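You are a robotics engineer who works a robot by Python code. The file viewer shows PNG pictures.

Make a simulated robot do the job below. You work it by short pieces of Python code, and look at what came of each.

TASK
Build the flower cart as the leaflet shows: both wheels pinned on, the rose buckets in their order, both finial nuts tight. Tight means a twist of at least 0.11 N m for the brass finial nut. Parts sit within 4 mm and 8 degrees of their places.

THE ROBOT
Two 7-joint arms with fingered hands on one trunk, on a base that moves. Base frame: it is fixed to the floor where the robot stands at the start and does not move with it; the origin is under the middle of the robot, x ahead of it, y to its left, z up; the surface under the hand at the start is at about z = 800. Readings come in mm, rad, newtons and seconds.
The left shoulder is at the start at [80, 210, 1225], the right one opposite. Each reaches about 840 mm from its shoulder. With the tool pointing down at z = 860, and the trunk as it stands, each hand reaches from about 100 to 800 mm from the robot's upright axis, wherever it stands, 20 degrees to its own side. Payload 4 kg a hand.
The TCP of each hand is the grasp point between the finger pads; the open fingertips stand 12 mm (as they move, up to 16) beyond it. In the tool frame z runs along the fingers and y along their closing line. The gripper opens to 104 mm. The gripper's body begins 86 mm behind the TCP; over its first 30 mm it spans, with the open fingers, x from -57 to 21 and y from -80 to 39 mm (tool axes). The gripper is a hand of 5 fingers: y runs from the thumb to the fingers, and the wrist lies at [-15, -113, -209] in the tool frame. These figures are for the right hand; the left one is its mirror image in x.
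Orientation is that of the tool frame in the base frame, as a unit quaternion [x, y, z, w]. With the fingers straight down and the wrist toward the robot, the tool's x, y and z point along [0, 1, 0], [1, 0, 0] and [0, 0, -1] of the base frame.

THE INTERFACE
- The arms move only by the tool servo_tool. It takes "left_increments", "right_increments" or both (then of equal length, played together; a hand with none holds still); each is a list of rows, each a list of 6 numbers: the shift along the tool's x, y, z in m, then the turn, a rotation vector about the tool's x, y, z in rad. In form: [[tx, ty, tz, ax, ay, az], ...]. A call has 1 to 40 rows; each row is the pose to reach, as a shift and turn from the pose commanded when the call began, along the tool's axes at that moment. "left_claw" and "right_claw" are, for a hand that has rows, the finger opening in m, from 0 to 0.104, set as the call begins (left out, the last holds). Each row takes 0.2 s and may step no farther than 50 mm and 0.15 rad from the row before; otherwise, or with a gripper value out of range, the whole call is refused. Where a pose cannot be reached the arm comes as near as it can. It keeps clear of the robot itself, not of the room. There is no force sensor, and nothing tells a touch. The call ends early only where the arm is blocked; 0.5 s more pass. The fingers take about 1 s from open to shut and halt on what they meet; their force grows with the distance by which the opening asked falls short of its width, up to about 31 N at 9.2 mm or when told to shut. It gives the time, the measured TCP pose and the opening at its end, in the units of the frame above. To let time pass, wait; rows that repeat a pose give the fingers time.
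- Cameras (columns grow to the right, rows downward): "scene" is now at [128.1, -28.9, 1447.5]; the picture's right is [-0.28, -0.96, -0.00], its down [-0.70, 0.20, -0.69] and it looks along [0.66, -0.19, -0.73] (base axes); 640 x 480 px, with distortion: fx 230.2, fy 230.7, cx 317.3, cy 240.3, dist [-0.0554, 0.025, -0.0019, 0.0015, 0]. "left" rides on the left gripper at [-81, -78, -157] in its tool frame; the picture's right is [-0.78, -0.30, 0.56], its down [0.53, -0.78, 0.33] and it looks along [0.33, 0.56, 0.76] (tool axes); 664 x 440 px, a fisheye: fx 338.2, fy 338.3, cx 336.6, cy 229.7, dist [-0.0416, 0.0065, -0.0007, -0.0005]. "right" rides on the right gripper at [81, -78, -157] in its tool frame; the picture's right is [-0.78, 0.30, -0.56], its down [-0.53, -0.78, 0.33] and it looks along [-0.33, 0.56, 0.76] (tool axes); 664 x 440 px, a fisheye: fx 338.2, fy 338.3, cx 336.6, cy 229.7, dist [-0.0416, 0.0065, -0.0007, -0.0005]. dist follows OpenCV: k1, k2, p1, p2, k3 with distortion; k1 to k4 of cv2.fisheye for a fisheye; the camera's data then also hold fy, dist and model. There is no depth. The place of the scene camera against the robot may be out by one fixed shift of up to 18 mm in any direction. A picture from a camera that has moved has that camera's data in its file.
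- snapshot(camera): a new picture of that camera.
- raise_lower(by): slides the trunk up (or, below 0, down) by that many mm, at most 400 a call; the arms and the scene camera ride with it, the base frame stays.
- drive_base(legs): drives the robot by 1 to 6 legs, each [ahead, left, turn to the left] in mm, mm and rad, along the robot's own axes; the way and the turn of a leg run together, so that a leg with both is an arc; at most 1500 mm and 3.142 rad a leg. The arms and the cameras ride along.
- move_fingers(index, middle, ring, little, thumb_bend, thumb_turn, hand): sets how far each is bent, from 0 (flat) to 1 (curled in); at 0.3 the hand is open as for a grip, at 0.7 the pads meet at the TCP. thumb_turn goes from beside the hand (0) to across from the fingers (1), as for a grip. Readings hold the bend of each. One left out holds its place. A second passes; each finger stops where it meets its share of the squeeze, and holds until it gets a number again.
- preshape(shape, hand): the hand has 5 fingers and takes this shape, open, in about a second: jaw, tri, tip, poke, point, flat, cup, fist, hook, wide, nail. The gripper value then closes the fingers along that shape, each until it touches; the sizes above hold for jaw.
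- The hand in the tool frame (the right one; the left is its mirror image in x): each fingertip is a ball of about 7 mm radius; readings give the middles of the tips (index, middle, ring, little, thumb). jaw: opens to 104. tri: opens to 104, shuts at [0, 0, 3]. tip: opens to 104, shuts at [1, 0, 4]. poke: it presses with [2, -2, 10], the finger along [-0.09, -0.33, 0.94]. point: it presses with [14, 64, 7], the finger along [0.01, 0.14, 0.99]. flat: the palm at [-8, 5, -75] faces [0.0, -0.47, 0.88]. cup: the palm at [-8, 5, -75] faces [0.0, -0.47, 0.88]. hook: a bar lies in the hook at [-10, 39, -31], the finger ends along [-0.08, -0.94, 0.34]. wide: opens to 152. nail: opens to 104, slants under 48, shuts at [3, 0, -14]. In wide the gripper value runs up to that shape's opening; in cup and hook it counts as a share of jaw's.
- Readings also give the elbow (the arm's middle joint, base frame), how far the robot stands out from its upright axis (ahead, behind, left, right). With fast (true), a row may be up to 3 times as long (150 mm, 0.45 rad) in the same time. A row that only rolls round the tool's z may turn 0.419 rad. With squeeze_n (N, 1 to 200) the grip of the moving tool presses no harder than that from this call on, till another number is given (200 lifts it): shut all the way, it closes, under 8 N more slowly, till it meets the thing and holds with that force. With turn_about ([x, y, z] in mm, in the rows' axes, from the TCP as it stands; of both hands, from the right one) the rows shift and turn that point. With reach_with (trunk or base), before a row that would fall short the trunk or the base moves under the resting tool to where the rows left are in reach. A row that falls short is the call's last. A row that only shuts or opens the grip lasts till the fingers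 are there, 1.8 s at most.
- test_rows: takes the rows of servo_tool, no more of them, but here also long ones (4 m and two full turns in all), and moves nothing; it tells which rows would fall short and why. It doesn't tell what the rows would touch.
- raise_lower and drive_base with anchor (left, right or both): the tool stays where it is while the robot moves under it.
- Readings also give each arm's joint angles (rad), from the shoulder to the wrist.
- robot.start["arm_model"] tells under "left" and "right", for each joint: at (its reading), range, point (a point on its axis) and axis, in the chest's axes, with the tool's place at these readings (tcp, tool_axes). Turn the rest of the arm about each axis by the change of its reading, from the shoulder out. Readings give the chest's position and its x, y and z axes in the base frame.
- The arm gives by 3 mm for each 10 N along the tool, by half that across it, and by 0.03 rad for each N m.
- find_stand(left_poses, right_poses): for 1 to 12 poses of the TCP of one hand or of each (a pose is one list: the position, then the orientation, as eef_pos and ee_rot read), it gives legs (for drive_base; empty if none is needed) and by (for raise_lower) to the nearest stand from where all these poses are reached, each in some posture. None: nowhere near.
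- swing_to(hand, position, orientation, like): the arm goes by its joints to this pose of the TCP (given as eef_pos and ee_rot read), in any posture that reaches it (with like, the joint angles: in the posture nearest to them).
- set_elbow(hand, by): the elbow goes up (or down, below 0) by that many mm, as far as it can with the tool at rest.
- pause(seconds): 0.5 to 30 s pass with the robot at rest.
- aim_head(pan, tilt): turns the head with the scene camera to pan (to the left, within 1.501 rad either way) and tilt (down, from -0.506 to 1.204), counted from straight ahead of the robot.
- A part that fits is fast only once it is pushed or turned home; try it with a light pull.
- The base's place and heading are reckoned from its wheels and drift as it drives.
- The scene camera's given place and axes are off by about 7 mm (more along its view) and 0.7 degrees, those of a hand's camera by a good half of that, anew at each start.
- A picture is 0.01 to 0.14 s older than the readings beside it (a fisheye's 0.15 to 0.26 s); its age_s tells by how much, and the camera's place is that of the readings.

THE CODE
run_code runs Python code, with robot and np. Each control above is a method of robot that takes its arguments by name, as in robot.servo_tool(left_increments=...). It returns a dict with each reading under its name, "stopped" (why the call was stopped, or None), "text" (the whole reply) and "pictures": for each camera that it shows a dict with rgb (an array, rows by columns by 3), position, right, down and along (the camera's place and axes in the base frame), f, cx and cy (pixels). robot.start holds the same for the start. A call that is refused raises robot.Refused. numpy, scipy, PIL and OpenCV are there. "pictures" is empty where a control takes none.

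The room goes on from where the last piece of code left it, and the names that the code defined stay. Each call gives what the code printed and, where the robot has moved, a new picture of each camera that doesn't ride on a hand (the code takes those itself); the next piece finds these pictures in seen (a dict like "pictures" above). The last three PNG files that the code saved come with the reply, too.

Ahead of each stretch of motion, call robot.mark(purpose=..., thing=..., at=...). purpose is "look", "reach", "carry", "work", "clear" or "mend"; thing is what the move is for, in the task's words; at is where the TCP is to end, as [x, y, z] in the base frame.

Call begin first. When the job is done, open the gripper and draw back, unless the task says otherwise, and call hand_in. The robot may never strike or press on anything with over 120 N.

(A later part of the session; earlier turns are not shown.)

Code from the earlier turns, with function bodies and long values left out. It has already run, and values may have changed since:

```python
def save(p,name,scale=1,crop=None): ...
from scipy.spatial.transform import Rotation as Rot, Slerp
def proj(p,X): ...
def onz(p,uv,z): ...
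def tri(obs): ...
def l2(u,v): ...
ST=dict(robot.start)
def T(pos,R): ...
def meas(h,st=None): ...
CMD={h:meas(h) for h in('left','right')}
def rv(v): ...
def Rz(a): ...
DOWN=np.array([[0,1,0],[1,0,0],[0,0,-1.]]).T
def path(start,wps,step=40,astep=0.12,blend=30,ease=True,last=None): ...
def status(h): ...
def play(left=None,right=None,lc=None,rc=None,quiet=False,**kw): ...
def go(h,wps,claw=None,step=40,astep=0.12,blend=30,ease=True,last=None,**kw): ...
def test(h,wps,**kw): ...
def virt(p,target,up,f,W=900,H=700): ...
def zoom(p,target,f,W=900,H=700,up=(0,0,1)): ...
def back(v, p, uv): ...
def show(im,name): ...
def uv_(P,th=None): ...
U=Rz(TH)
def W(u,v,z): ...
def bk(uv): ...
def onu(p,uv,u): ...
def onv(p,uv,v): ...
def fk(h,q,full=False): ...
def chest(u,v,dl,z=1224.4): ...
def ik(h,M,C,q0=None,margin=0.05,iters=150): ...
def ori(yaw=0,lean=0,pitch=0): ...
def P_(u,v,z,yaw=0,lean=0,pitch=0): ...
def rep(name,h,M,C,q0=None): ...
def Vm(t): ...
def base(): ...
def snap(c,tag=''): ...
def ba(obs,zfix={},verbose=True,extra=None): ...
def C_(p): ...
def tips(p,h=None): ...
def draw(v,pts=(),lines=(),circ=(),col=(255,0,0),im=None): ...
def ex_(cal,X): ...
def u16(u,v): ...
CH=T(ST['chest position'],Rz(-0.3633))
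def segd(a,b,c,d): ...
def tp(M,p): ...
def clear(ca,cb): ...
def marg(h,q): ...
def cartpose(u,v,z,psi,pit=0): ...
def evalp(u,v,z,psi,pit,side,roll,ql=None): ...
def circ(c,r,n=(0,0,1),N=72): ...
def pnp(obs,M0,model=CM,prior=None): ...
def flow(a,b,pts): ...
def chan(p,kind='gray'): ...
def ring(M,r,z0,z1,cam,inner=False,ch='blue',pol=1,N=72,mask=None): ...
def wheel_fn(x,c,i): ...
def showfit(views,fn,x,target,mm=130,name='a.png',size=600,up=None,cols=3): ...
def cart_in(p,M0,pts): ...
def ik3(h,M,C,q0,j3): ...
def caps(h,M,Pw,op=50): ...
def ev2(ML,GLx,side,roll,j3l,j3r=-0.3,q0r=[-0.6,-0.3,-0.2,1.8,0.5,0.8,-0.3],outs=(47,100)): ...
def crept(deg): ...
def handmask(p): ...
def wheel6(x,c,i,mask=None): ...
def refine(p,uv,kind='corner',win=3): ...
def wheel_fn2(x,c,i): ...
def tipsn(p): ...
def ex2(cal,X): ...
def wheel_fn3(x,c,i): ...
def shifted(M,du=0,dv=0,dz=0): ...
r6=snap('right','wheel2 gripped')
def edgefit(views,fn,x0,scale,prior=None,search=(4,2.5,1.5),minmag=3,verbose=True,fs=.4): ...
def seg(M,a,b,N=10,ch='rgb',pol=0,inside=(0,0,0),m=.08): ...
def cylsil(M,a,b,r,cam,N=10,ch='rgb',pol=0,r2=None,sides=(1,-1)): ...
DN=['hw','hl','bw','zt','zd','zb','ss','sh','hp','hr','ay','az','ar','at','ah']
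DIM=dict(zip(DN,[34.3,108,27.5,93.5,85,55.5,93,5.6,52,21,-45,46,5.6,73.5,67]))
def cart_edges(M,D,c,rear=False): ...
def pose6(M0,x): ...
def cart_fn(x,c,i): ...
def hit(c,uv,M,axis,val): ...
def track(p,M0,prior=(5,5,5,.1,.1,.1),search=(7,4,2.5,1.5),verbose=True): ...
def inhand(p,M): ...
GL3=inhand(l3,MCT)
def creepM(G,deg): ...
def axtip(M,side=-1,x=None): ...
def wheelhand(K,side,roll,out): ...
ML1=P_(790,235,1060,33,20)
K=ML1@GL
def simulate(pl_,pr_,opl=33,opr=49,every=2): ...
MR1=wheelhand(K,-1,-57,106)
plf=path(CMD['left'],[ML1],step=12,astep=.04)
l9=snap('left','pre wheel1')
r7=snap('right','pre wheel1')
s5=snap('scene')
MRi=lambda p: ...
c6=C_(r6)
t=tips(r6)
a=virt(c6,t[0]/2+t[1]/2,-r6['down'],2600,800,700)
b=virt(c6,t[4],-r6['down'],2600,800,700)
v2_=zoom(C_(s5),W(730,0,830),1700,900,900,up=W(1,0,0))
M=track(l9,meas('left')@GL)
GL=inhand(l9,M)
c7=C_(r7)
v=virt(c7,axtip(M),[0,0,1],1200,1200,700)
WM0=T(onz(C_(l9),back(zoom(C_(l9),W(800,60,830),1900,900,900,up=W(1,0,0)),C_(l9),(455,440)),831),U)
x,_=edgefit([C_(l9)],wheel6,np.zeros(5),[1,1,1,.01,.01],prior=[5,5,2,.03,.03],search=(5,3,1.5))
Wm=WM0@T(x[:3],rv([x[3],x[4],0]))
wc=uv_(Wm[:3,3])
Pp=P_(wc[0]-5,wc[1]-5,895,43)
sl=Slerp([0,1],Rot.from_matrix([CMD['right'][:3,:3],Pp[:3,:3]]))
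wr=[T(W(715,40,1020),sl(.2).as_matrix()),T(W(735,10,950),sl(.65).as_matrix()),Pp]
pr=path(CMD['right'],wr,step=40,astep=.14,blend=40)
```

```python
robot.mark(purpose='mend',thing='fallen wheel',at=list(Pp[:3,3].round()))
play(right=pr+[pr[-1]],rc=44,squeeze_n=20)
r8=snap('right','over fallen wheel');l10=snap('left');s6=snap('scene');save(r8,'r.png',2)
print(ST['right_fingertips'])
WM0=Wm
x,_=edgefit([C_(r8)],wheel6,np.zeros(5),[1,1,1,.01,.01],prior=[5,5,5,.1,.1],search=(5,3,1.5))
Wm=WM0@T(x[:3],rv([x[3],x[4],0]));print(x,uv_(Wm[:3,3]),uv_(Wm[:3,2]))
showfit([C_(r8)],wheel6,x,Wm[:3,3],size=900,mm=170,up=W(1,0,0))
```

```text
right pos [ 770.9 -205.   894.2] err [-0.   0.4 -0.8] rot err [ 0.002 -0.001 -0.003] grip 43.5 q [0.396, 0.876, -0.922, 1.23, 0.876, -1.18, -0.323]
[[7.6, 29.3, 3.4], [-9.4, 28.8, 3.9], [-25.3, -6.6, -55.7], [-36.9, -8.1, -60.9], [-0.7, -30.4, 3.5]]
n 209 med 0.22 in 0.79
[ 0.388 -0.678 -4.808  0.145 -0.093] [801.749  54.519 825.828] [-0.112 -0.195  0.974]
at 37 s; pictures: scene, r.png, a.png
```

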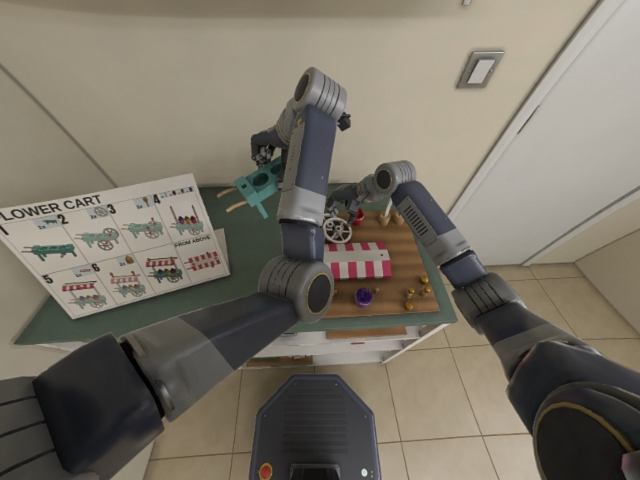

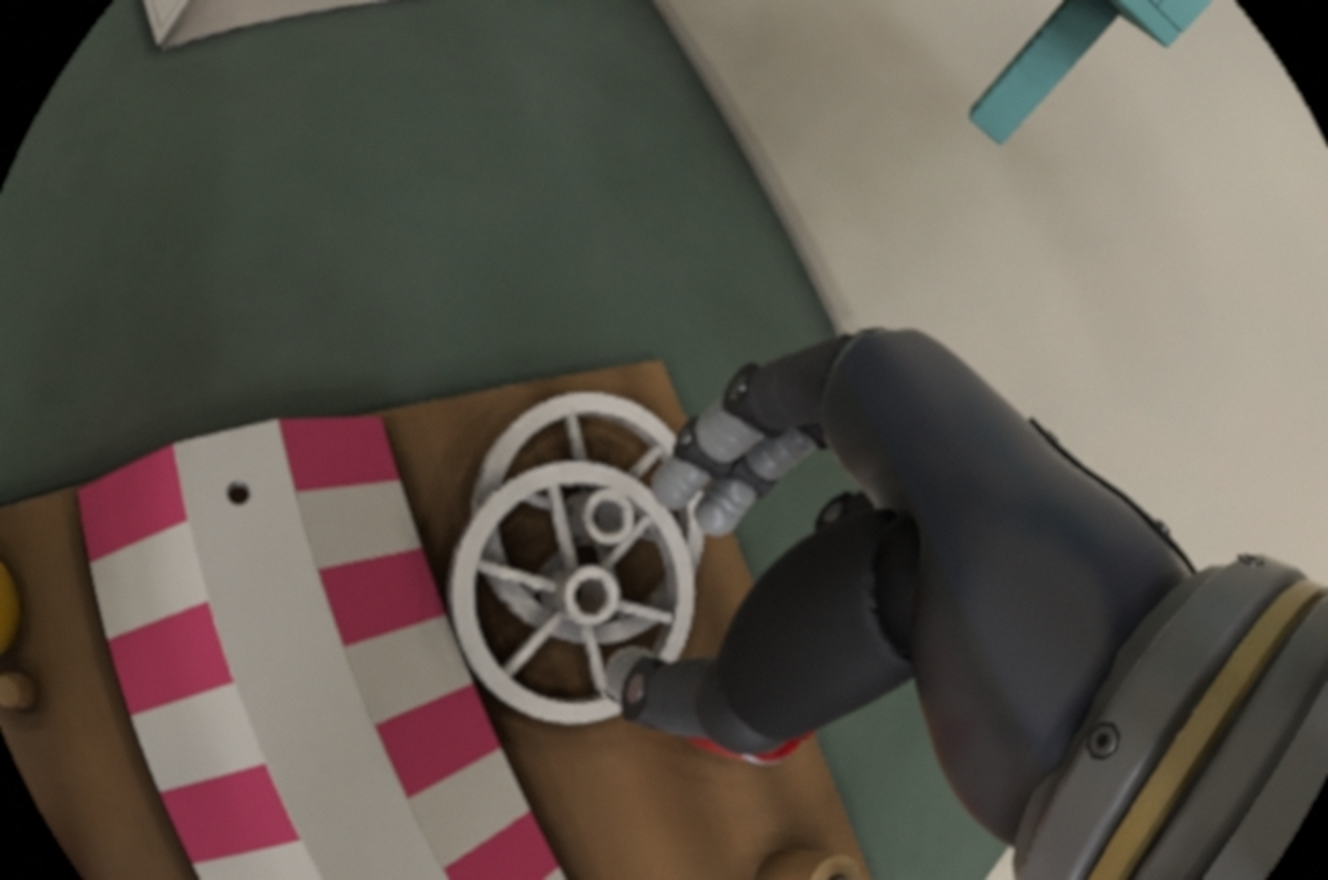

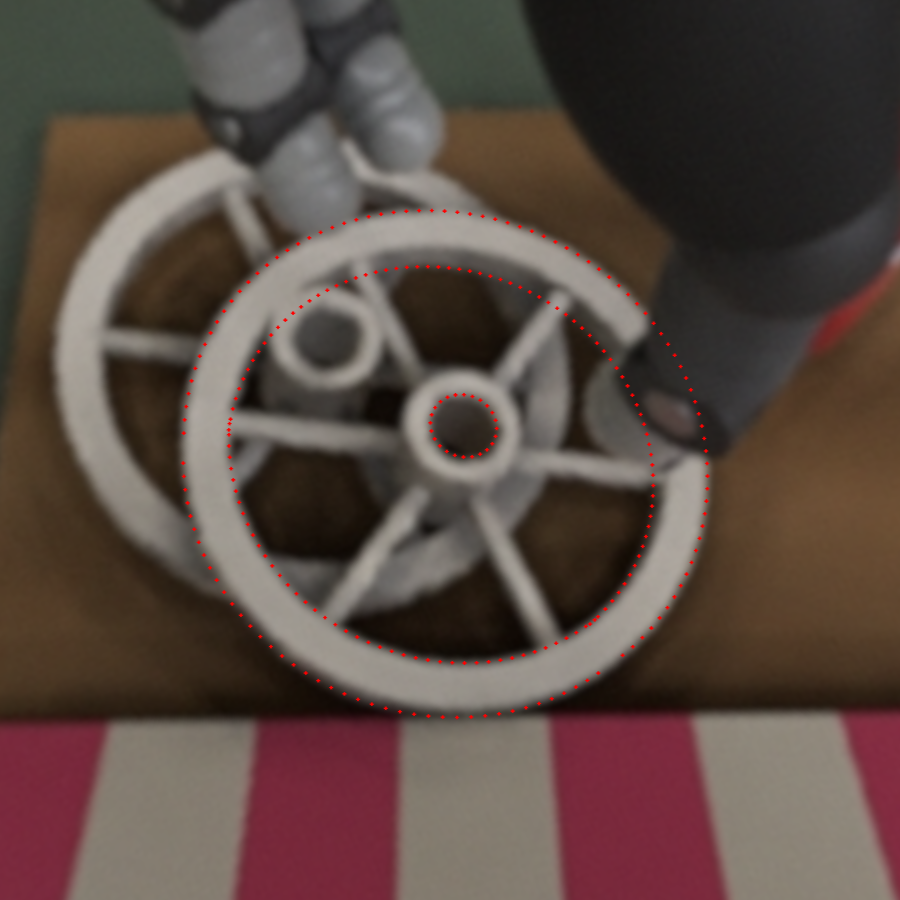

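```python
HH=12.8
def wheel_edges(M,c,spokes=True,hub=True,rim=True,hubside=False):
    E=[]
    if rim: E+=[ring(M,49.5,-4.2,4.2,c,N=120),ring(M,41.5,-4.2,4.2,c,True,N=120)]
    s=1 if tp(np.linalg.inv(M),c['position'])[2]>0 else -1
    if hub: E+=[ring(M,6.2,s*HH,s*HH,c,True,N=24)]
    if hubside: E+=[ring(M,11,-HH,HH,c,N=40)]
    if spokes:
        for k in range(6):
            d=np.array([np.cos(k*np.pi/3),np.sin(k*np.pi/3),0]);E+=cylsil(M,d*20,d*37,2.15,c,6,'blue',1)
    return E
def fitwheel(ps,M0,prior=(5,5,5,.1,.1,.2),search=(4,2.5,1.5),name=None,**kw):
    vs=[C_(p) if 'rgb' in p and 'cam' in p and not p.get('corrected') else p for p in ps];fn=lambda x,c,i:wheel_edges(pose6(M0,x),c,**kw)
    x,_=edgefit(vs,fn,np.zeros(6),[1,1,1,.01,.01,.01],prior=prior,search=search);M=pose6(M0,x)
    if name: showfit(vs,fn,x,M[:3,3],size=800,mm=130,name=name)
    return M
def azim(d): d=uv_(d);return np.degrees(np.arctan2(d[1],d[0]))
M0=Wm@T([0,0,0],Rz(np.radians(28-azim(Wm[:3,0]))))
Wa=fitwheel([r8],M0);print(uv_(Wa[:3,3]),uv_(Wa[:3,2]),azim(Wa[:3,0]))
Wb=fitwheel([r8,l10],Wa,name='a.png');print(uv_(Wb[:3,3]),uv_(Wb[:3,2]),azim(Wb[:3,0]))
oh=tri([(C_(r8),l2(607,516)),(C_(l9),l2(1298,510))]);print(oh,tp(np.linalg.inv(Wb),oh[0]))
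def hubgrasp(Wm,deg,h):
    """tool with y at 'deg' from a spoke, TCP h above the mid-plane"""
    return Wm@T([0,0,h],Rz(np.radians(deg))@DOWN)
Kc=meas('left')@GL
def cartpts(K): return np.array([axtip(K,-1,x) for x in(35,55,75)]+[tp(K,[0,-93,z]) for z in(3,25,50)]+[tp(K,[-35,y,57]) for y in(-107,-50,0,50,107)]+[tp(K,[-30,80,z]) for z in(0,30)])
for deg in(-45,-75):
    for h in(60,12):
        G=hubgrasp(Wb,deg,h);q,e,Pw=ik('right',G,CH,ST['right_joint angles'],iters=40);cr=caps('right',G,Pw,25)
        ql,_,Pl=ik('left',CMD['left'],CH,ST['left_joint angles'],iters=1)
        print(deg,h,round(e[0]),q.round(1),clear(cr,{i:(p,p,6) for i,p in enumerate(cartpts(Kc))}),clear(cr,caps('left',CMD['left'],Pl,33)))
```

```text
n 280 med 0.25 in 0.79
[801.764  54.436 825.821] [-0.112 -0.198  0.974] 26.781230077082053
n 382 med 0.27 in 0.75
[801.709  54.55  825.892] [-0.111 -0.191  0.975] 26.5614411041651
(array([ 803.036, -185.914,  834.855]), [array([-0.3, -0.4]), array([ 0.3, -0.2])]) [28.762 13.445  2.069]
-45 60 0 [ 0.3  0.6 -0.8  1.4  0.1 -1.3  0.9] (np.float64(16.144679792116655), 'cam', 2) (np.float64(62.633422394417124), 'cam', 'th')
-45 12 0 [ 0.2  0.6 -0.8  1.3  0.  -1.1  1. ] (np.float64(23.869162992411354), 'cam', 2) (np.float64(75.9159917477832), 'cam', 'th2')
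-75 60 0 [ 0.1  0.7 -0.7  1.3 -0.1 -1.6  1.5] (np.float64(-3.291836366504935), 'cam', 2) (np.float64(36.44000682123317), 'wr', 'fore')
-75 12 0 [ 0.   0.7 -0.7  1.2 -0.1 -1.4  1.5] (np.float64(5.178651641652927), 'cam', 1) (np.float64(65.87543646041907), 'cam', 'th2')
at 37 s; pictures: a.png
```

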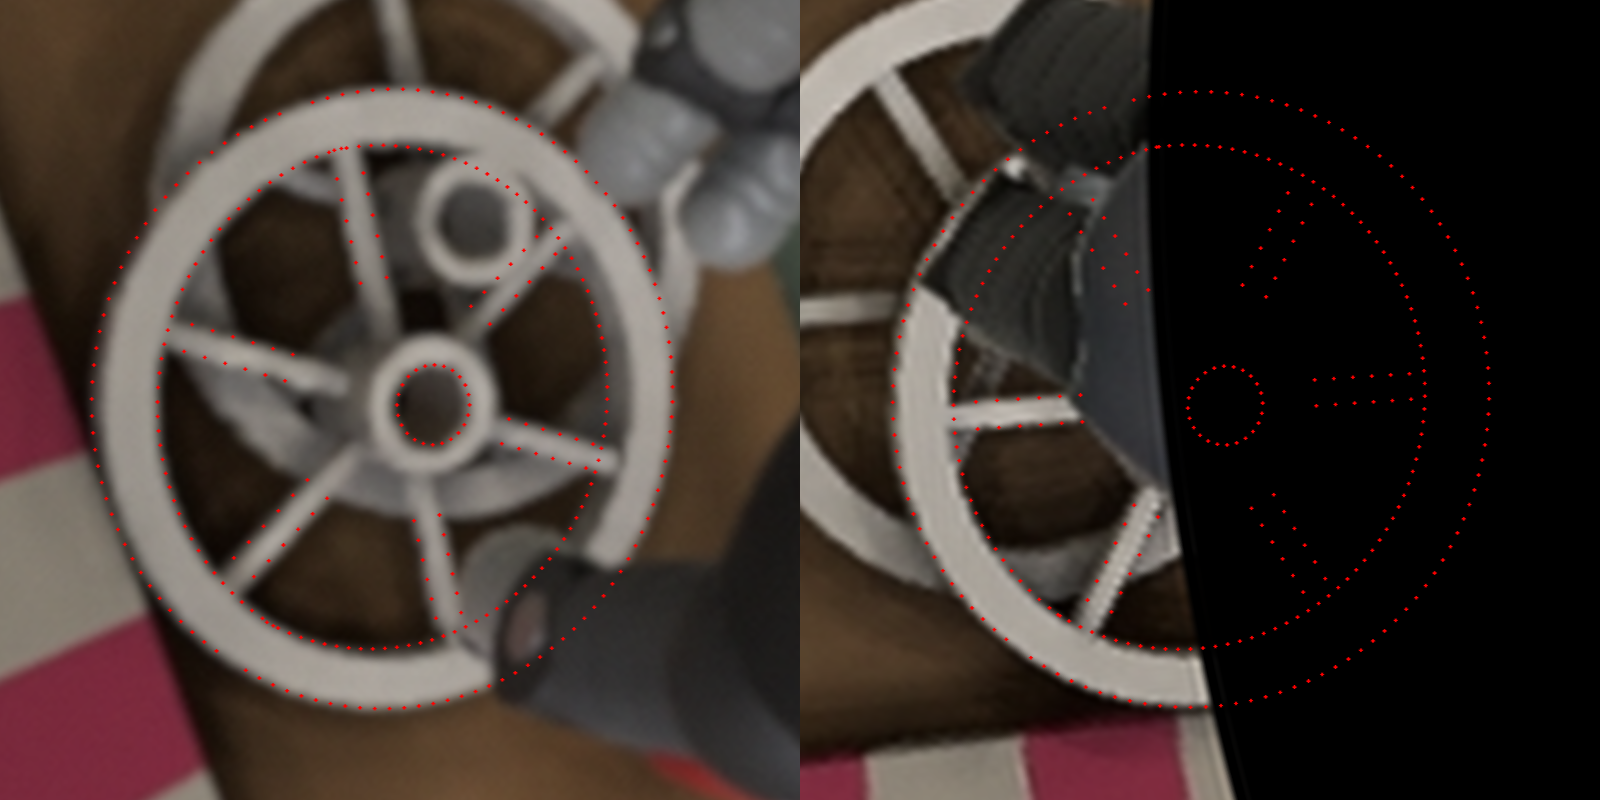

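```python
G=hubgrasp(Wb,16,26)
robot.mark(purpose='mend',thing='fallen wheel',at=list(hubgrasp(Wb,16,11)[:3,3].round()))
pr=path(CMD['right'],[G],step=20,astep=.08,last=8)
play(right=pr+[pr[-1]],rc=32)
r9=snap('right','at hub')
Wc=fitwheel([r9],Wb,name='a.png',prior=(3,3,3,.03,.03,.05));print(uv_(Wc[:3,3]),uv_(Wc[:3,2]),azim(Wc[:3,0]),ST['right_fingertips'])
print('hub top in tool',tp(inhand(r9,Wc),[0,0,HH]),inhand(r9,Wc)[:3,2])
print(tri([(C_(r8),l2(591,596)),(C_(r9),proj(C_(r9),tp(Wc,[0,0,HH])))])[0]-tp(Wc,[0,0,HH]))
```

```text
right pos [ 772.4 -205.   851.4] err [-0.9  1.5  0.1] rot err [-0.002 -0.001 -0.004] grip 31.4 q [0.476, 0.686, -0.874, 1.206, 0.995, -0.942, -0.581]
n 229 med 0.31 in 0.72
[800.583  57.39  825.708] [-0.12  -0.194  0.974] 26.811121668306615 [[7.1, 22.9, 3.3], [-8.3, 23.8, 4.0], [-25.3, -6.6, -55.7], [-36.9, -8.1, -60.9], [0.0, -22.7, 3.7]]
hub top in tool [ 1.16   1.035 13.857] [ 0.    -0.008 -1.   ]
[-2.7   -0.961  3.845]
at 38 s; pictures: scene, a.png
```

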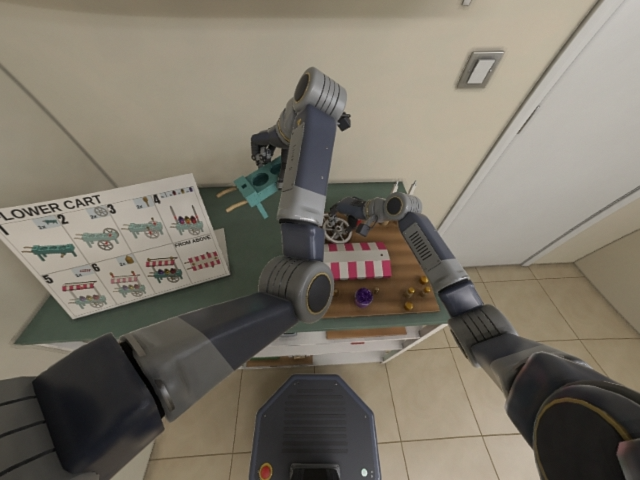

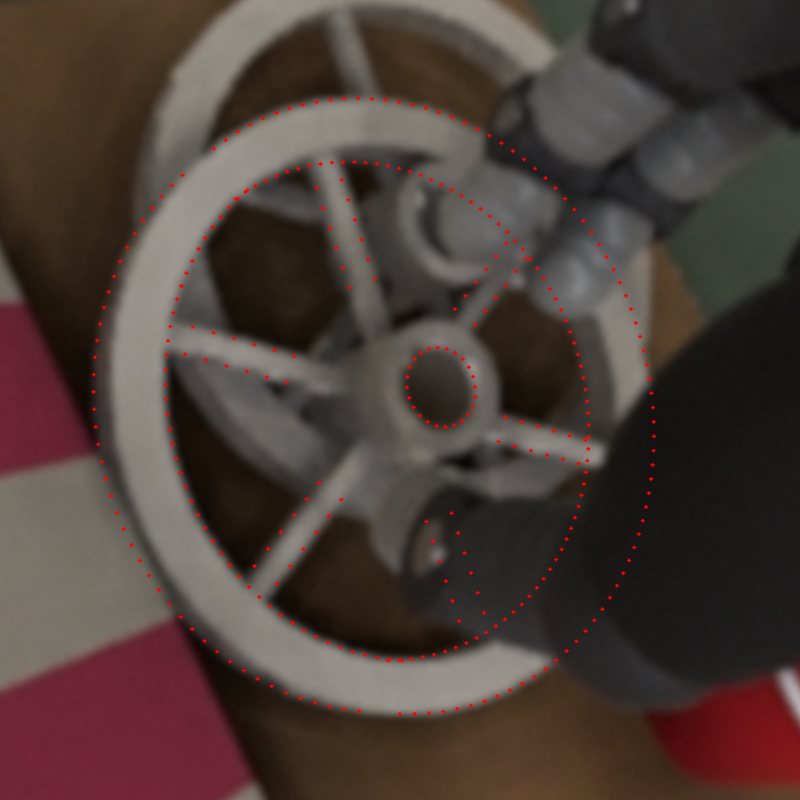

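```python
def tsh(M,x=0,y=0,z=0): return M@T([x,y,z],np.eye(3))
G=tsh(CMD['right'],1.5,0.6,15.8)
play(right=path(CMD['right'],[G],step=7,ease=False),quiet=True)
status('right')
play(right=[G]*2,rc=0,squeeze_n=20)
print(ST['right_fingertips'],ST['right_bend'])
r10=snap('right','hub gripped')
Wd=fitwheel([r10],Wc,name='a.png',prior=(3,3,3,.1,.1,.3),search=(6,4,2.5,1.5))
print('hub top in tool',tp(inhand(r10,Wd),[0,0,HH]),inhand(r10,Wd)[:3,2])
```

```text
right pos [ 776.2 -200.6  839.6] err [0.4 2.  3.5] rot err [-0.001 -0.007 -0.003] grip 31.6 q [0.454, 0.675, -0.869, 1.166, 1.005, -0.902, -0.611]
right pos [ 775.8 -200.5  838.3] err [0.  2.1 2.2] rot err [-0.001 -0.002 -0.003] grip 14.7 q [0.456, 0.674, -0.871, 1.166, 1.002, -0.902, -0.611]
[[9.1, 10.6, 4.5], [-8.9, 13.8, 2.7], [-25.3, -6.6, -55.7], [-36.3, -8.3, -63.7], [-0.5, -15.0, 1.4]] [0.67, 0.65, 0.96, 0.97, 0.63, 1.0]
n 194 med 0.26 in 0.71
hub top in tool [-2.808 -2.181  0.006] [ 0.062 -0.015 -0.998]
at 41 s; pictures: scene, a.png
```

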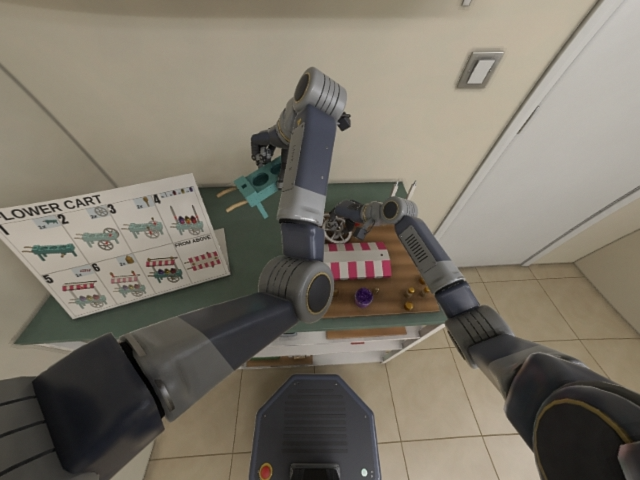

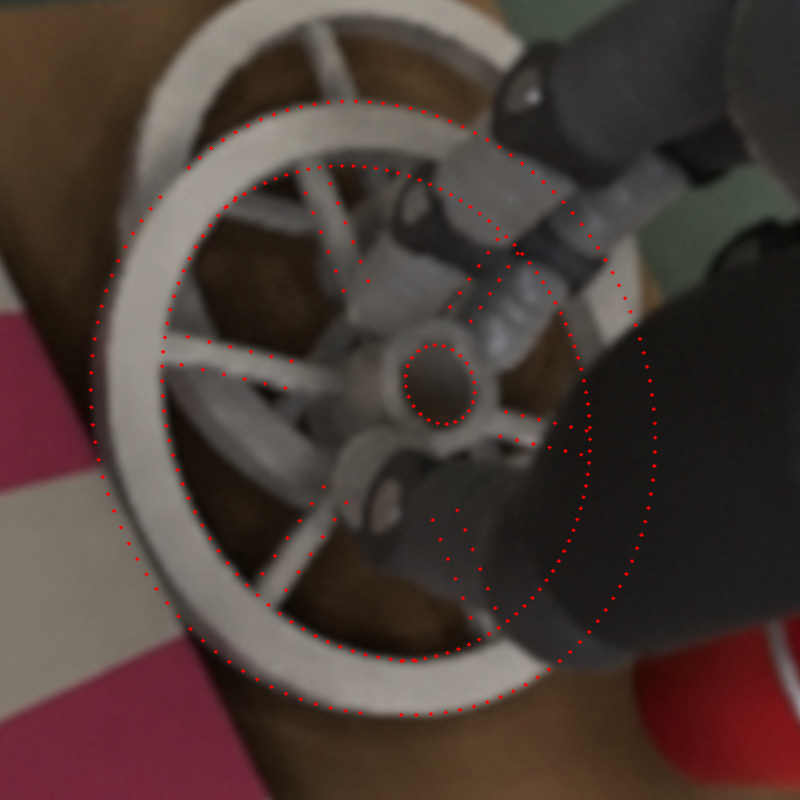

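```python
GW=inhand(r10,Wd)
G=tsh(CMD['right'],0,0,-45)
robot.mark(purpose='carry',thing='wheel',at=list(G[:3,3].round()))
go('right',G,step=18)
r11=snap('right','wheel lifted');print(ST['right_fingertips'])
We=fitwheel([r11],meas('right')@GW,name='a.png',prior=(3,3,3,.1,.1,.3),search=(6,4,2.5,1.5))
print('hub top in tool',tp(inhand(r11,We),[0,0,HH]),inhand(r11,We)[:3,2]);save(r11,'r.png',2)
```

```text
right pos [ 768.6 -208.5  879.2] err [ 0.3  0.7 -0.8] rot err [-0.002 -0.001 -0.003] grip 12.7 q [0.506, 0.716, -0.885, 1.279, 0.991, -1.005, -0.518]
[[9.2, 9.9, 2.9], [-9.1, 14.1, 3.5], [-25.5, -5.0, -64.7], [-36.2, -5.9, -69.7], [0.6, -14.2, 1.4]]
n 210 med 0.24 in 0.82
hub top in tool [ 0.059  0.918 -1.887] [ 0.036  0.001 -0.999]
at 42 s; pictures: scene, a.png, r.png
```

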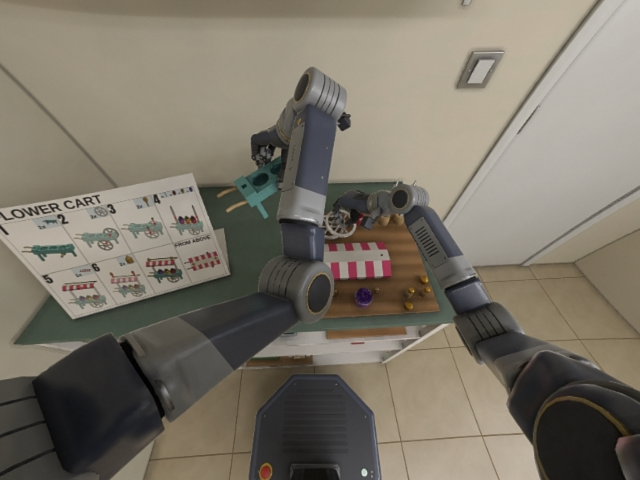

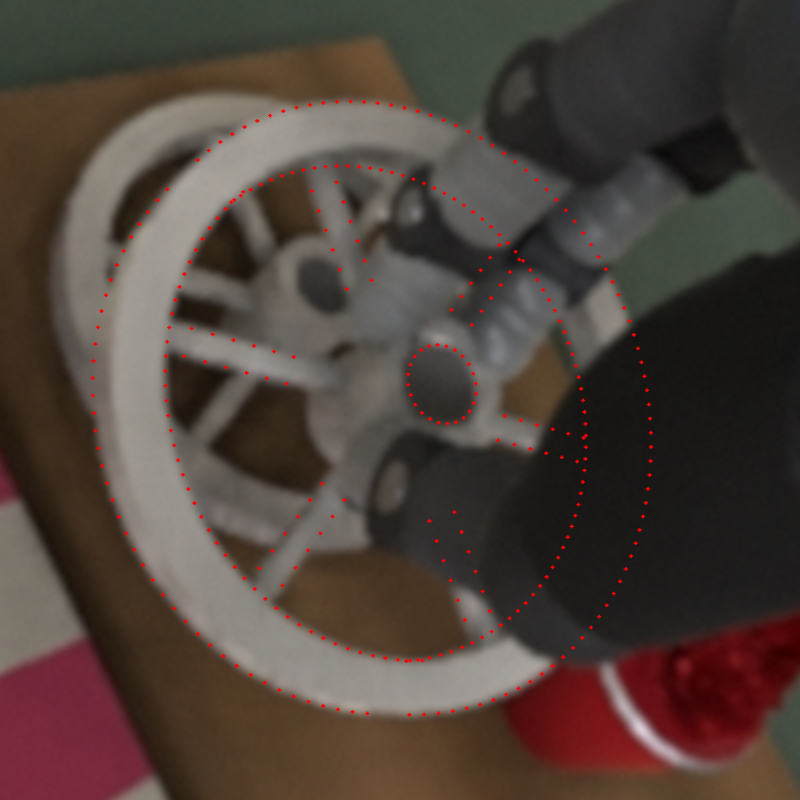

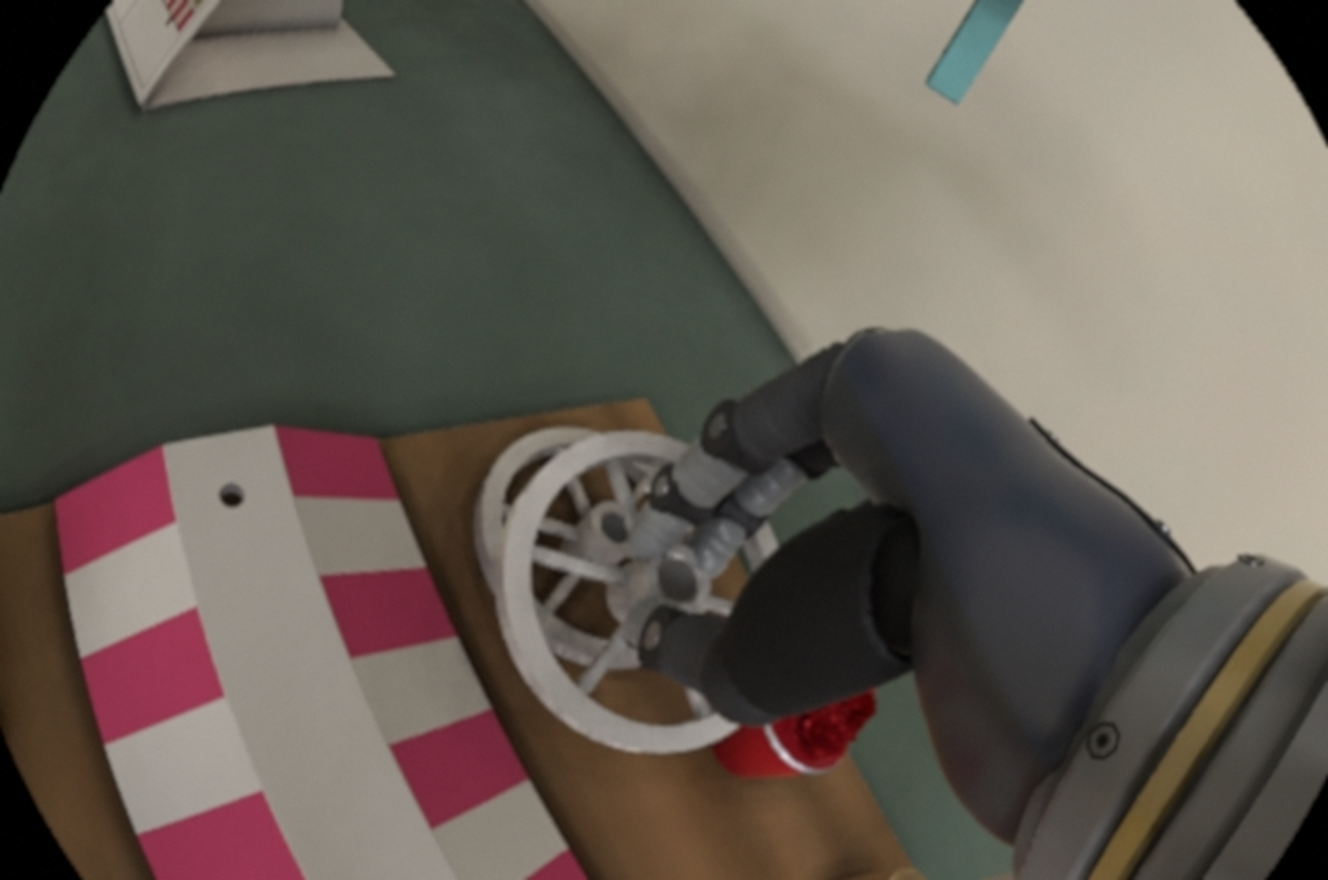

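```python
GW=inhand(r11,We)
def align(Mh,GWx,K,side,gap):
    """smallest change of hand pose Mh that puts the wheel coaxial with the axle, its inner mouth 'gap' from the tip"""
    Wc_=Mh@GWx;a=Wc_[:3,2];b=side*K[:3,0];ax=np.cross(a,b);s=np.linalg.norm(ax)
    R=rv(ax/s*np.arctan2(s,a@b))@Wc_[:3,:3]
    return T(axtip(K,side,DIM['at']+gap+HH),R)@np.linalg.inv(GWx)
M=track(l10,meas('left',l10['st'])@GL);GL=inhand(l10,M);K=meas('left')@GL
MR1=align(wheelhand(K,-1,-57,114),GW,K,-1,15)
sl=Slerp([0,1],Rot.from_matrix([CMD['right'][:3,:3],MR1[:3,:3]]))
wr=[T(W(735,15,955),sl(.35).as_matrix()),T(W(705,45,1025),sl(.85).as_matrix()),T(MR1[:3,3]-MR1[:3,2]*12,MR1[:3,:3]),MR1]
pr=path(CMD['right'],wr,step=30,astep=.11,blend=25)
print(min(np.linalg.norm(circ((p@GW)[:3,3],50,(p@GW)[:3,2])[:,None]-cartpts(K)[None],axis=2).min() for p in pr))
simulate([CMD['left']],pr,opr=20,every=4)
robot.mark(purpose='carry',thing='wheel',at=list(MR1[:3,3].round()))
play(right=pr+[pr[-1]])
l11=snap('left','pre wheel');r12=snap('right','pre wheel');print(ST['right_fingertips'])
save(l11,'l.png',2);save(r12,'r.png',2)
```

```text
n 215 med 0.18 in 0.87
track [-0.2  0.1 -0.9] [-0.26 -0.06  0.37]
57.45337239884169
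0 e 0 0 clr 140 ('fore', 'cam') Lq [-0.7  1.2  0.5  1.1 -1.2 -1.8  0.4] Rq [ 0.6  0.7 -0.9  1.3  1.  -1.  -0.5] Rwr [ 683.  -92. 1058.] Rcam [ 653.   14. 1026.]
4 e 0 0 clr 141 ('fore', 'cam') Lq [-0.7  1.2  0.5  1.1 -1.2 -1.8  0.4] Rq [ 0.8  0.3 -0.8  1.7  1.2 -0.9 -0.7] Rwr [ 584. -139. 1041.] Rcam [ 574.  -24. 1042.]
8 e 0 0 clr 117 ('up', 'cam') Lq [-0.7  1.2  0.5  1.1 -1.2 -1.8  0.4] Rq [ 0.9 -0.  -0.7  1.8  1.5 -0.7 -1.1] Rwr [ 529. -113.  993.] Rcam [ 533.   -5. 1032.]
12 e 0 0 clr 64 ('up', 'cam') Lq [-0.7  1.2  0.5  1.1 -1.2 -1.8  0.4] Rq [ 1.  -0.3 -1.   1.7  2.3 -0.6 -1.8] Rwr [512. -32. 948.] Rcam [ 520.   56. 1021.]
15 e 0 0 clr 35 ('up', 'cam') Lq [-0.7  1.2  0.5  1.1 -1.2 -1.8  0.4] Rq [ 1.4 -0.4 -1.4  1.5  2.5 -0.7 -2.1] Rwr [537.  37. 936.] Rcam [ 544.  116. 1019.]
right pos [ 733.4 -125.  1043.3] err [-0.  -0.4 -0.1] rot err [ 0.003  0.005 -0.002] grip 12.5 q [1.396, -0.407, -1.384, 1.536, 2.423, -0.691, -2.075]
[[8.2, 10.2, 2.9], [-10.2, 14.2, 2.9], [-24.7, -4.5, -65.6], [-36.9, -4.9, -70.6], [-0.3, -12.8, 2.2]]
at 46 s; pictures: scene, l.png, r.png
```

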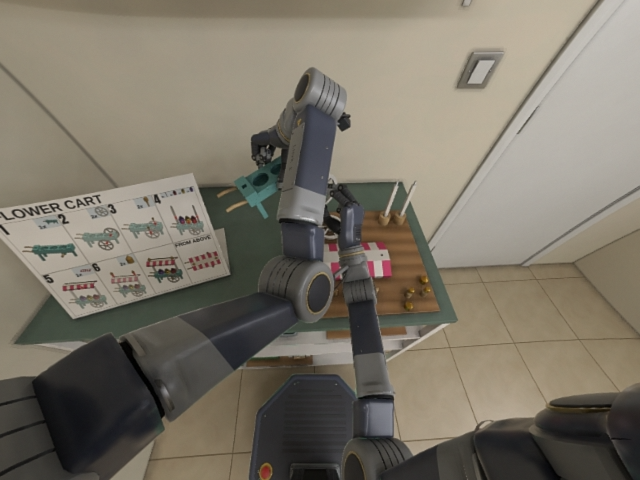

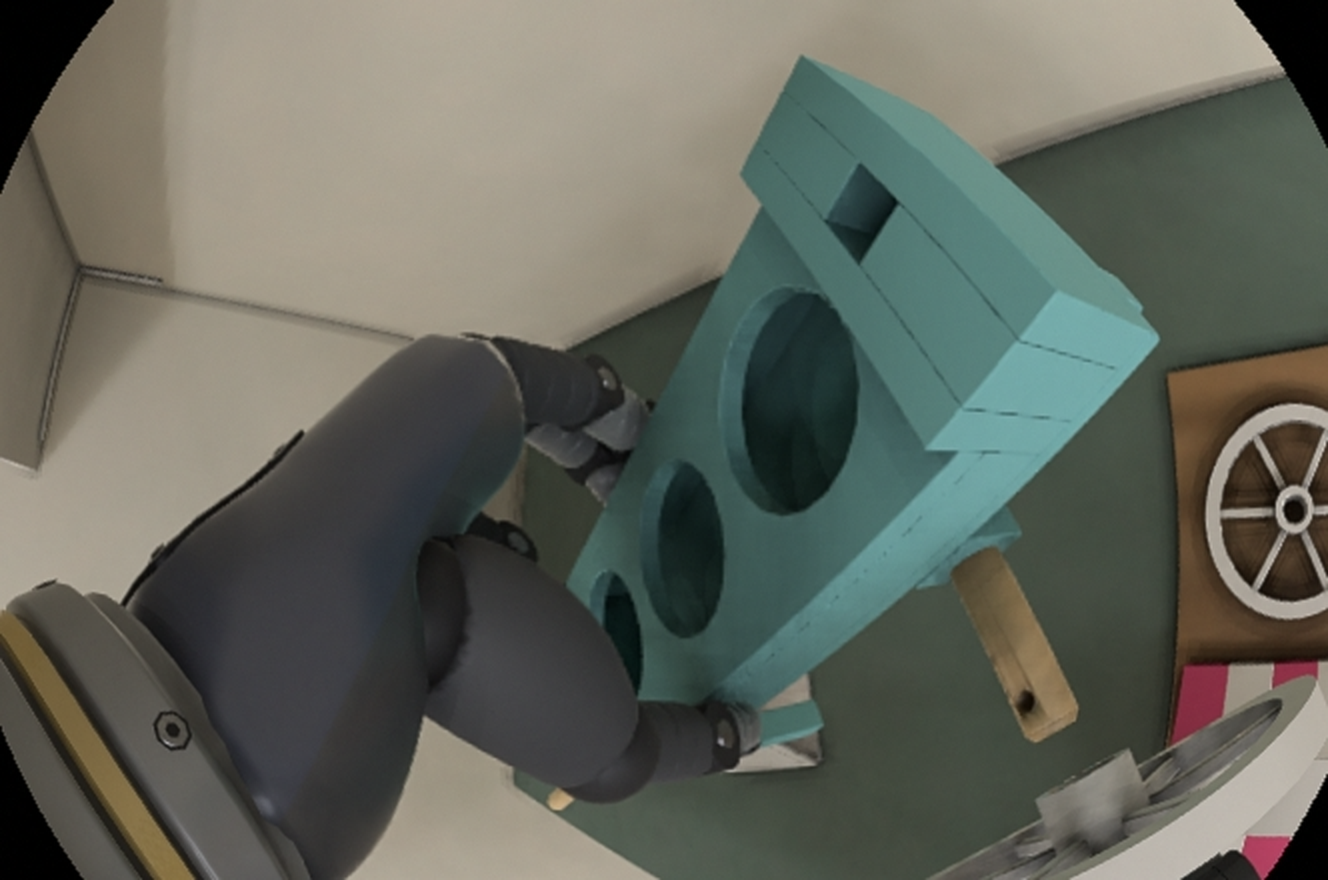

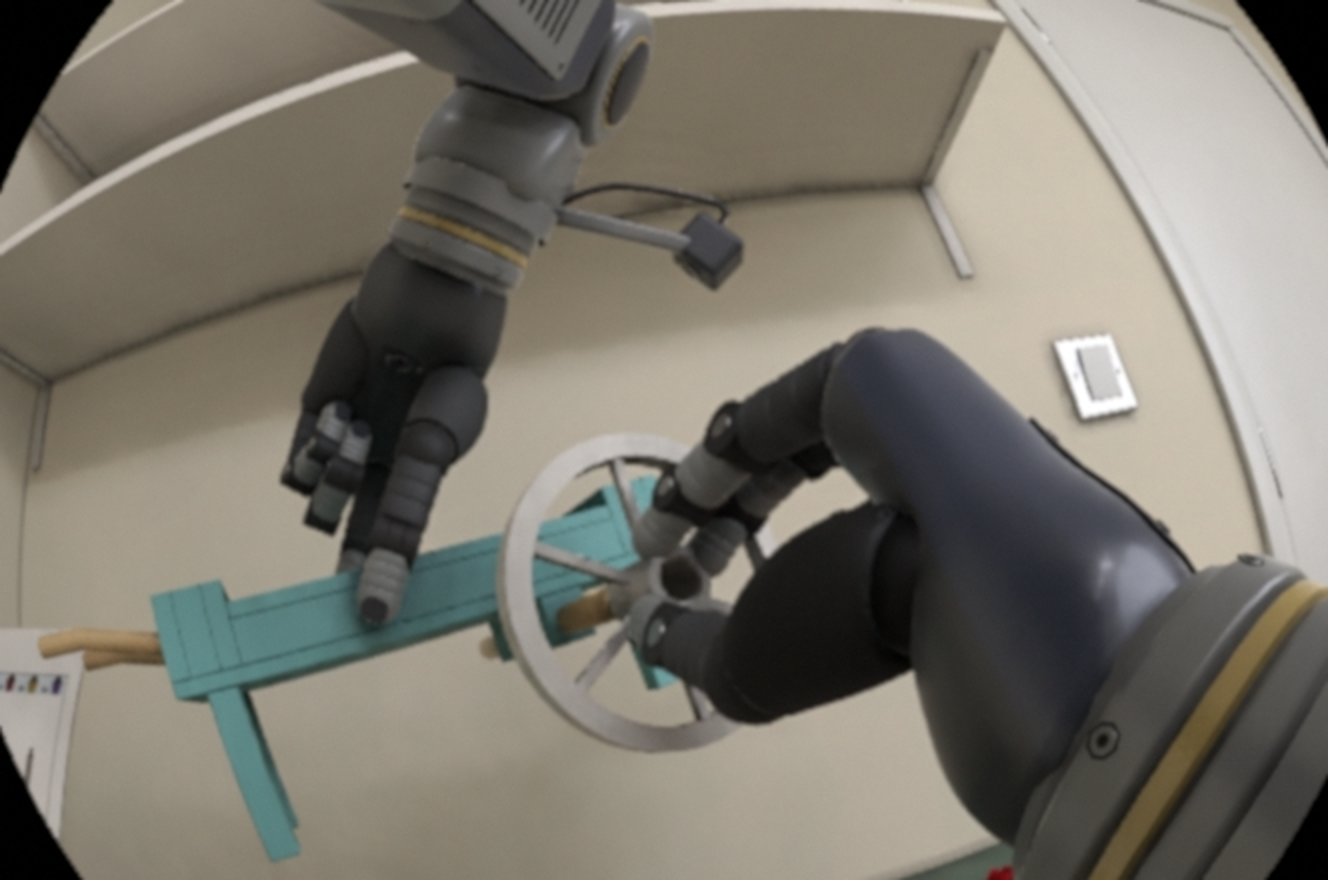

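```python
def cart_side(M,c,side=-1,ax=(40,62)):
    D=DIM;hw,hl,bw,zt,zd,zb=[D[k] for k in DN[:6]];x=side*hw
    below=tp(np.linalg.inv(M),c['position'])[2]<zd
    E=[seg(M,[x,-60,zb],[x,105,zb],40,m=.02),seg(M,[x,-78,zd],[x,78,zd],40,m=.02),seg(M,[x,hl-bw,zt],[x,hl,zt],6),seg(M,[x,hl,zb],[x,hl,zt],8),seg(M,[x,hl-bw,zd],[x,hl-bw,zt],3,m=.3),seg(M,[x,-hl,zt],[x,-hl+bw,zt],6),seg(M,[x,-hl+bw,zd],[x,-hl+bw,zt],3,m=.3)]
    E+=cylsil(M,[side*ax[0],D['ay'],D['az']],[side*ax[1],D['ay'],D['az']],D['ar'],c,14,'rgb',0)
    return E
def wheel_rgb(M,c):
    E=[ring(M,49.5,-4.2,4.2,c,N=120,ch='rgb',pol=0),ring(M,42,-4.2,4.2,c,True,N=100,ch='rgb',pol=0),ring(M,6.2,HH,HH,c,True,N=24)]
    for k in range(6):
        d=np.array([np.cos(k*np.pi/3),np.sin(k*np.pi/3),0]);E+=cylsil(M,d*20,d*37,2.15,c,6)
    return E
def wheel_side(M,c):
    E=cylsil(M,[0,0,-HH+1],[0,0,-6],11,c,8)
    E+=[ring(M,11,-HH,-HH,c,N=40,ch='rgb',pol=0),ring(M,49.5,-4.2,-4.2,c,N=120,ch='rgb',pol=0),ring(M,49.5,4.2,4.2,c,N=120,ch='rgb',pol=0)]
    return E
def joint(pl_,pr_,K0,W0,side=-1,name='a.png',useleftwheel=True,ax=(40,62)):
    cl,cr=C_(pl_),C_(pr_);Kp=K0@T([0,DIM['ay'],DIM['az']],np.eye(3));Pi=T([0,-DIM['ay'],-DIM['az']],np.eye(3));Cn=T(W0[:3,3],np.eye(3))
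    def get(x): return pose6(Kp,x[:6])@Pi,pose6(W0,x[6:12]),pose6(Cn,x[12:18])@np.linalg.inv(Cn)
    def fn(x,c,i):
        Kx,Wx,D=get(x)
        if i==0: return cart_edges(Kx,DIM,c)+(wheel_side(Wx,c) if useleftwheel else [])
        return cart_side(D@Kx,c,side,ax)+wheel_rgb(D@Wx,c)
    x,_=edgefit([cl,cr],fn,np.zeros(18),[1,1,1,.01,.01,.01]*3,prior=[3,3,3,.05,.05,.05]+[2,2,2,.05,.05,.1]+[1.5,1.5,1.5,.007,.007,.007],search=(5,3,2,1.5))
    Kx,Wx,D=get(x);print('dx',x.round(3))
    Ki=np.linalg.inv(Kx);m=tp(Ki,tp(Wx,[0,0,-HH]))-[side*DIM['at'],DIM['ay'],DIM['az']];a=Ki[:3,:3]@Wx[:3,2]
    print('mouth - tip (cart axes)',m.round(2),'axis',a.round(3))
    showfit([cl,cr],fn,x,axtip(Kx,side,65),mm=130,size=850,name=name)
    return Kx,Wx,D
Kx,Wx,D=joint(l11,r12,meas('left')@GL,meas('right')@GW)
```

```text
n 624 med 0.24 in 0.81
dx [-2.477  1.675  1.418 -0.002  0.005 -0.007 -1.199  1.633 -0.851 -0.003  0.017 -0.033 -0.259 -2.547 -2.566 -0.003  0.008  0.002]
mouth - tip (cart axes) [-12.24  -1.31  -1.35] axis [-1.    -0.019  0.01 ]
at 46 s; pictures: a.png
```

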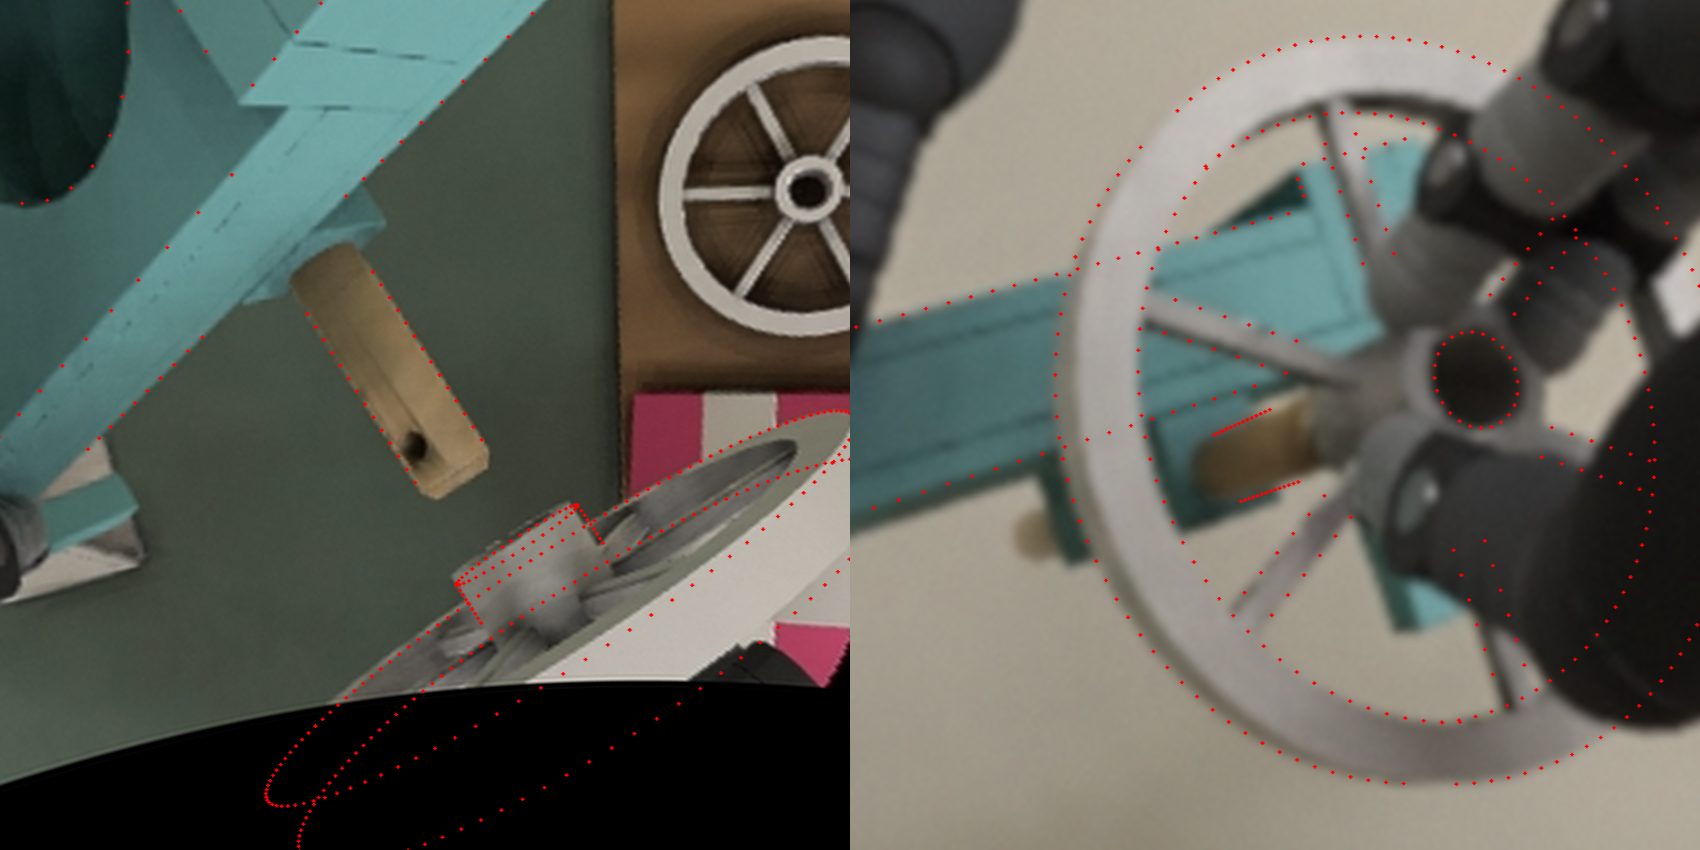

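```python
def arc(M,r,z,c,half,ch='rgb',pol=0,N=60,lim=0.15):
    cl=tp(np.linalg.inv(M),c['position']);a0=np.arctan2(cl[1],cl[0]) if ARC0 is None else ARC0
    t=a0+(0 if half=='near' else np.pi)+np.linspace(-np.pi/2+lim,np.pi/2-lim,N)
    n=np.c_[np.cos(t),np.sin(t),0*t];P=n*r+[0,0,z];R=M[:3,:3]
    return (P@R.T+M[:3,3],(P-n)@R.T+M[:3,3],np.c_[-np.sin(t),np.cos(t),0*t]@R.T,ch,pol)
ARC0=None
def wheel_side(M,c):
    E=cylsil(M,[0,0,-HH+1],[0,0,-7],11,c,8)
    return E+[arc(M,11,-HH,c,'far',N=14,lim=.3),arc(M,49.5,-4.2,c,'near'),arc(M,49.5,-4.2,c,'far'),arc(M,49.5,4.2,c,'near')]
def joint(pl_,pr_,K0,W0,side=-1,name='a.png',useleftwheel=True,ax=(40,62),search=(8,5,3,2,1.5)):
    cl,cr=C_(pl_),C_(pr_);Kp=K0@T([0,DIM['ay'],DIM['az']],np.eye(3));Pi=T([0,-DIM['ay'],-DIM['az']],np.eye(3));Cn=T(W0[:3,3],np.eye(3))
    def get(x): return pose6(Kp,x[:6])@Pi,pose6(W0,x[6:12]),pose6(Cn,x[12:18])@np.linalg.inv(Cn)
    def fn(x,c,i):
        Kx,Wx,D=get(x)
        if i==0: return cart_edges(Kx,DIM,c)+(wheel_side(Wx,c) if useleftwheel else [])
        return cart_side(D@Kx,c,side,ax)+wheel_rgb(D@Wx,c)
    x,_=edgefit([cl,cr],fn,np.zeros(18),[1,1,1,.01,.01,.01]*3,prior=[3,3,3,.05,.05,.05]+[2,2,2,.05,.05,.1]+[1.5,1.5,1.5,.007,.007,.007],search=search)
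    Kx,Wx,D=get(x);print('dx',x.round(3))
    Ki=np.linalg.inv(Kx);m=tp(Ki,tp(Wx,[0,0,-HH]))-[side*DIM['at'],DIM['ay'],DIM['az']];a=Ki[:3,:3]@Wx[:3,2]
    print('mouth - tip (cart axes)',m.round(2),'axis',a.round(3),'cams',(tp(Ki,cl['position'])-axtip(np.eye(4),side)).round(0),(tp(Ki,cr['position'])-axtip(np.eye(4),side)).round(0))
    showfit([cl,cr],fn,x,axtip(Kx,side,70),mm=130,size=850,name=name)
    return Kx,Wx,D
Kx,Wx,D=joint(l11,r12,Kx,Wx@T([0,0,-1.5],np.eye(3)))
```

```text
n 620 med 0.23 in 0.82
dx [ 0.033  0.018 -0.038  0.    -0.    -0.    -0.021  0.244  0.59  -0.016 -0.003 -0.005 -0.955 -3.055 -2.733 -0.003  0.004  0.004]
mouth - tip (cart axes) [-11.36  -1.32  -1.27] axis [-1.    -0.009  0.024] cams [  3. -79. 115.] [-198.  107.   -6.]
at 46 s; pictures: a.png
```

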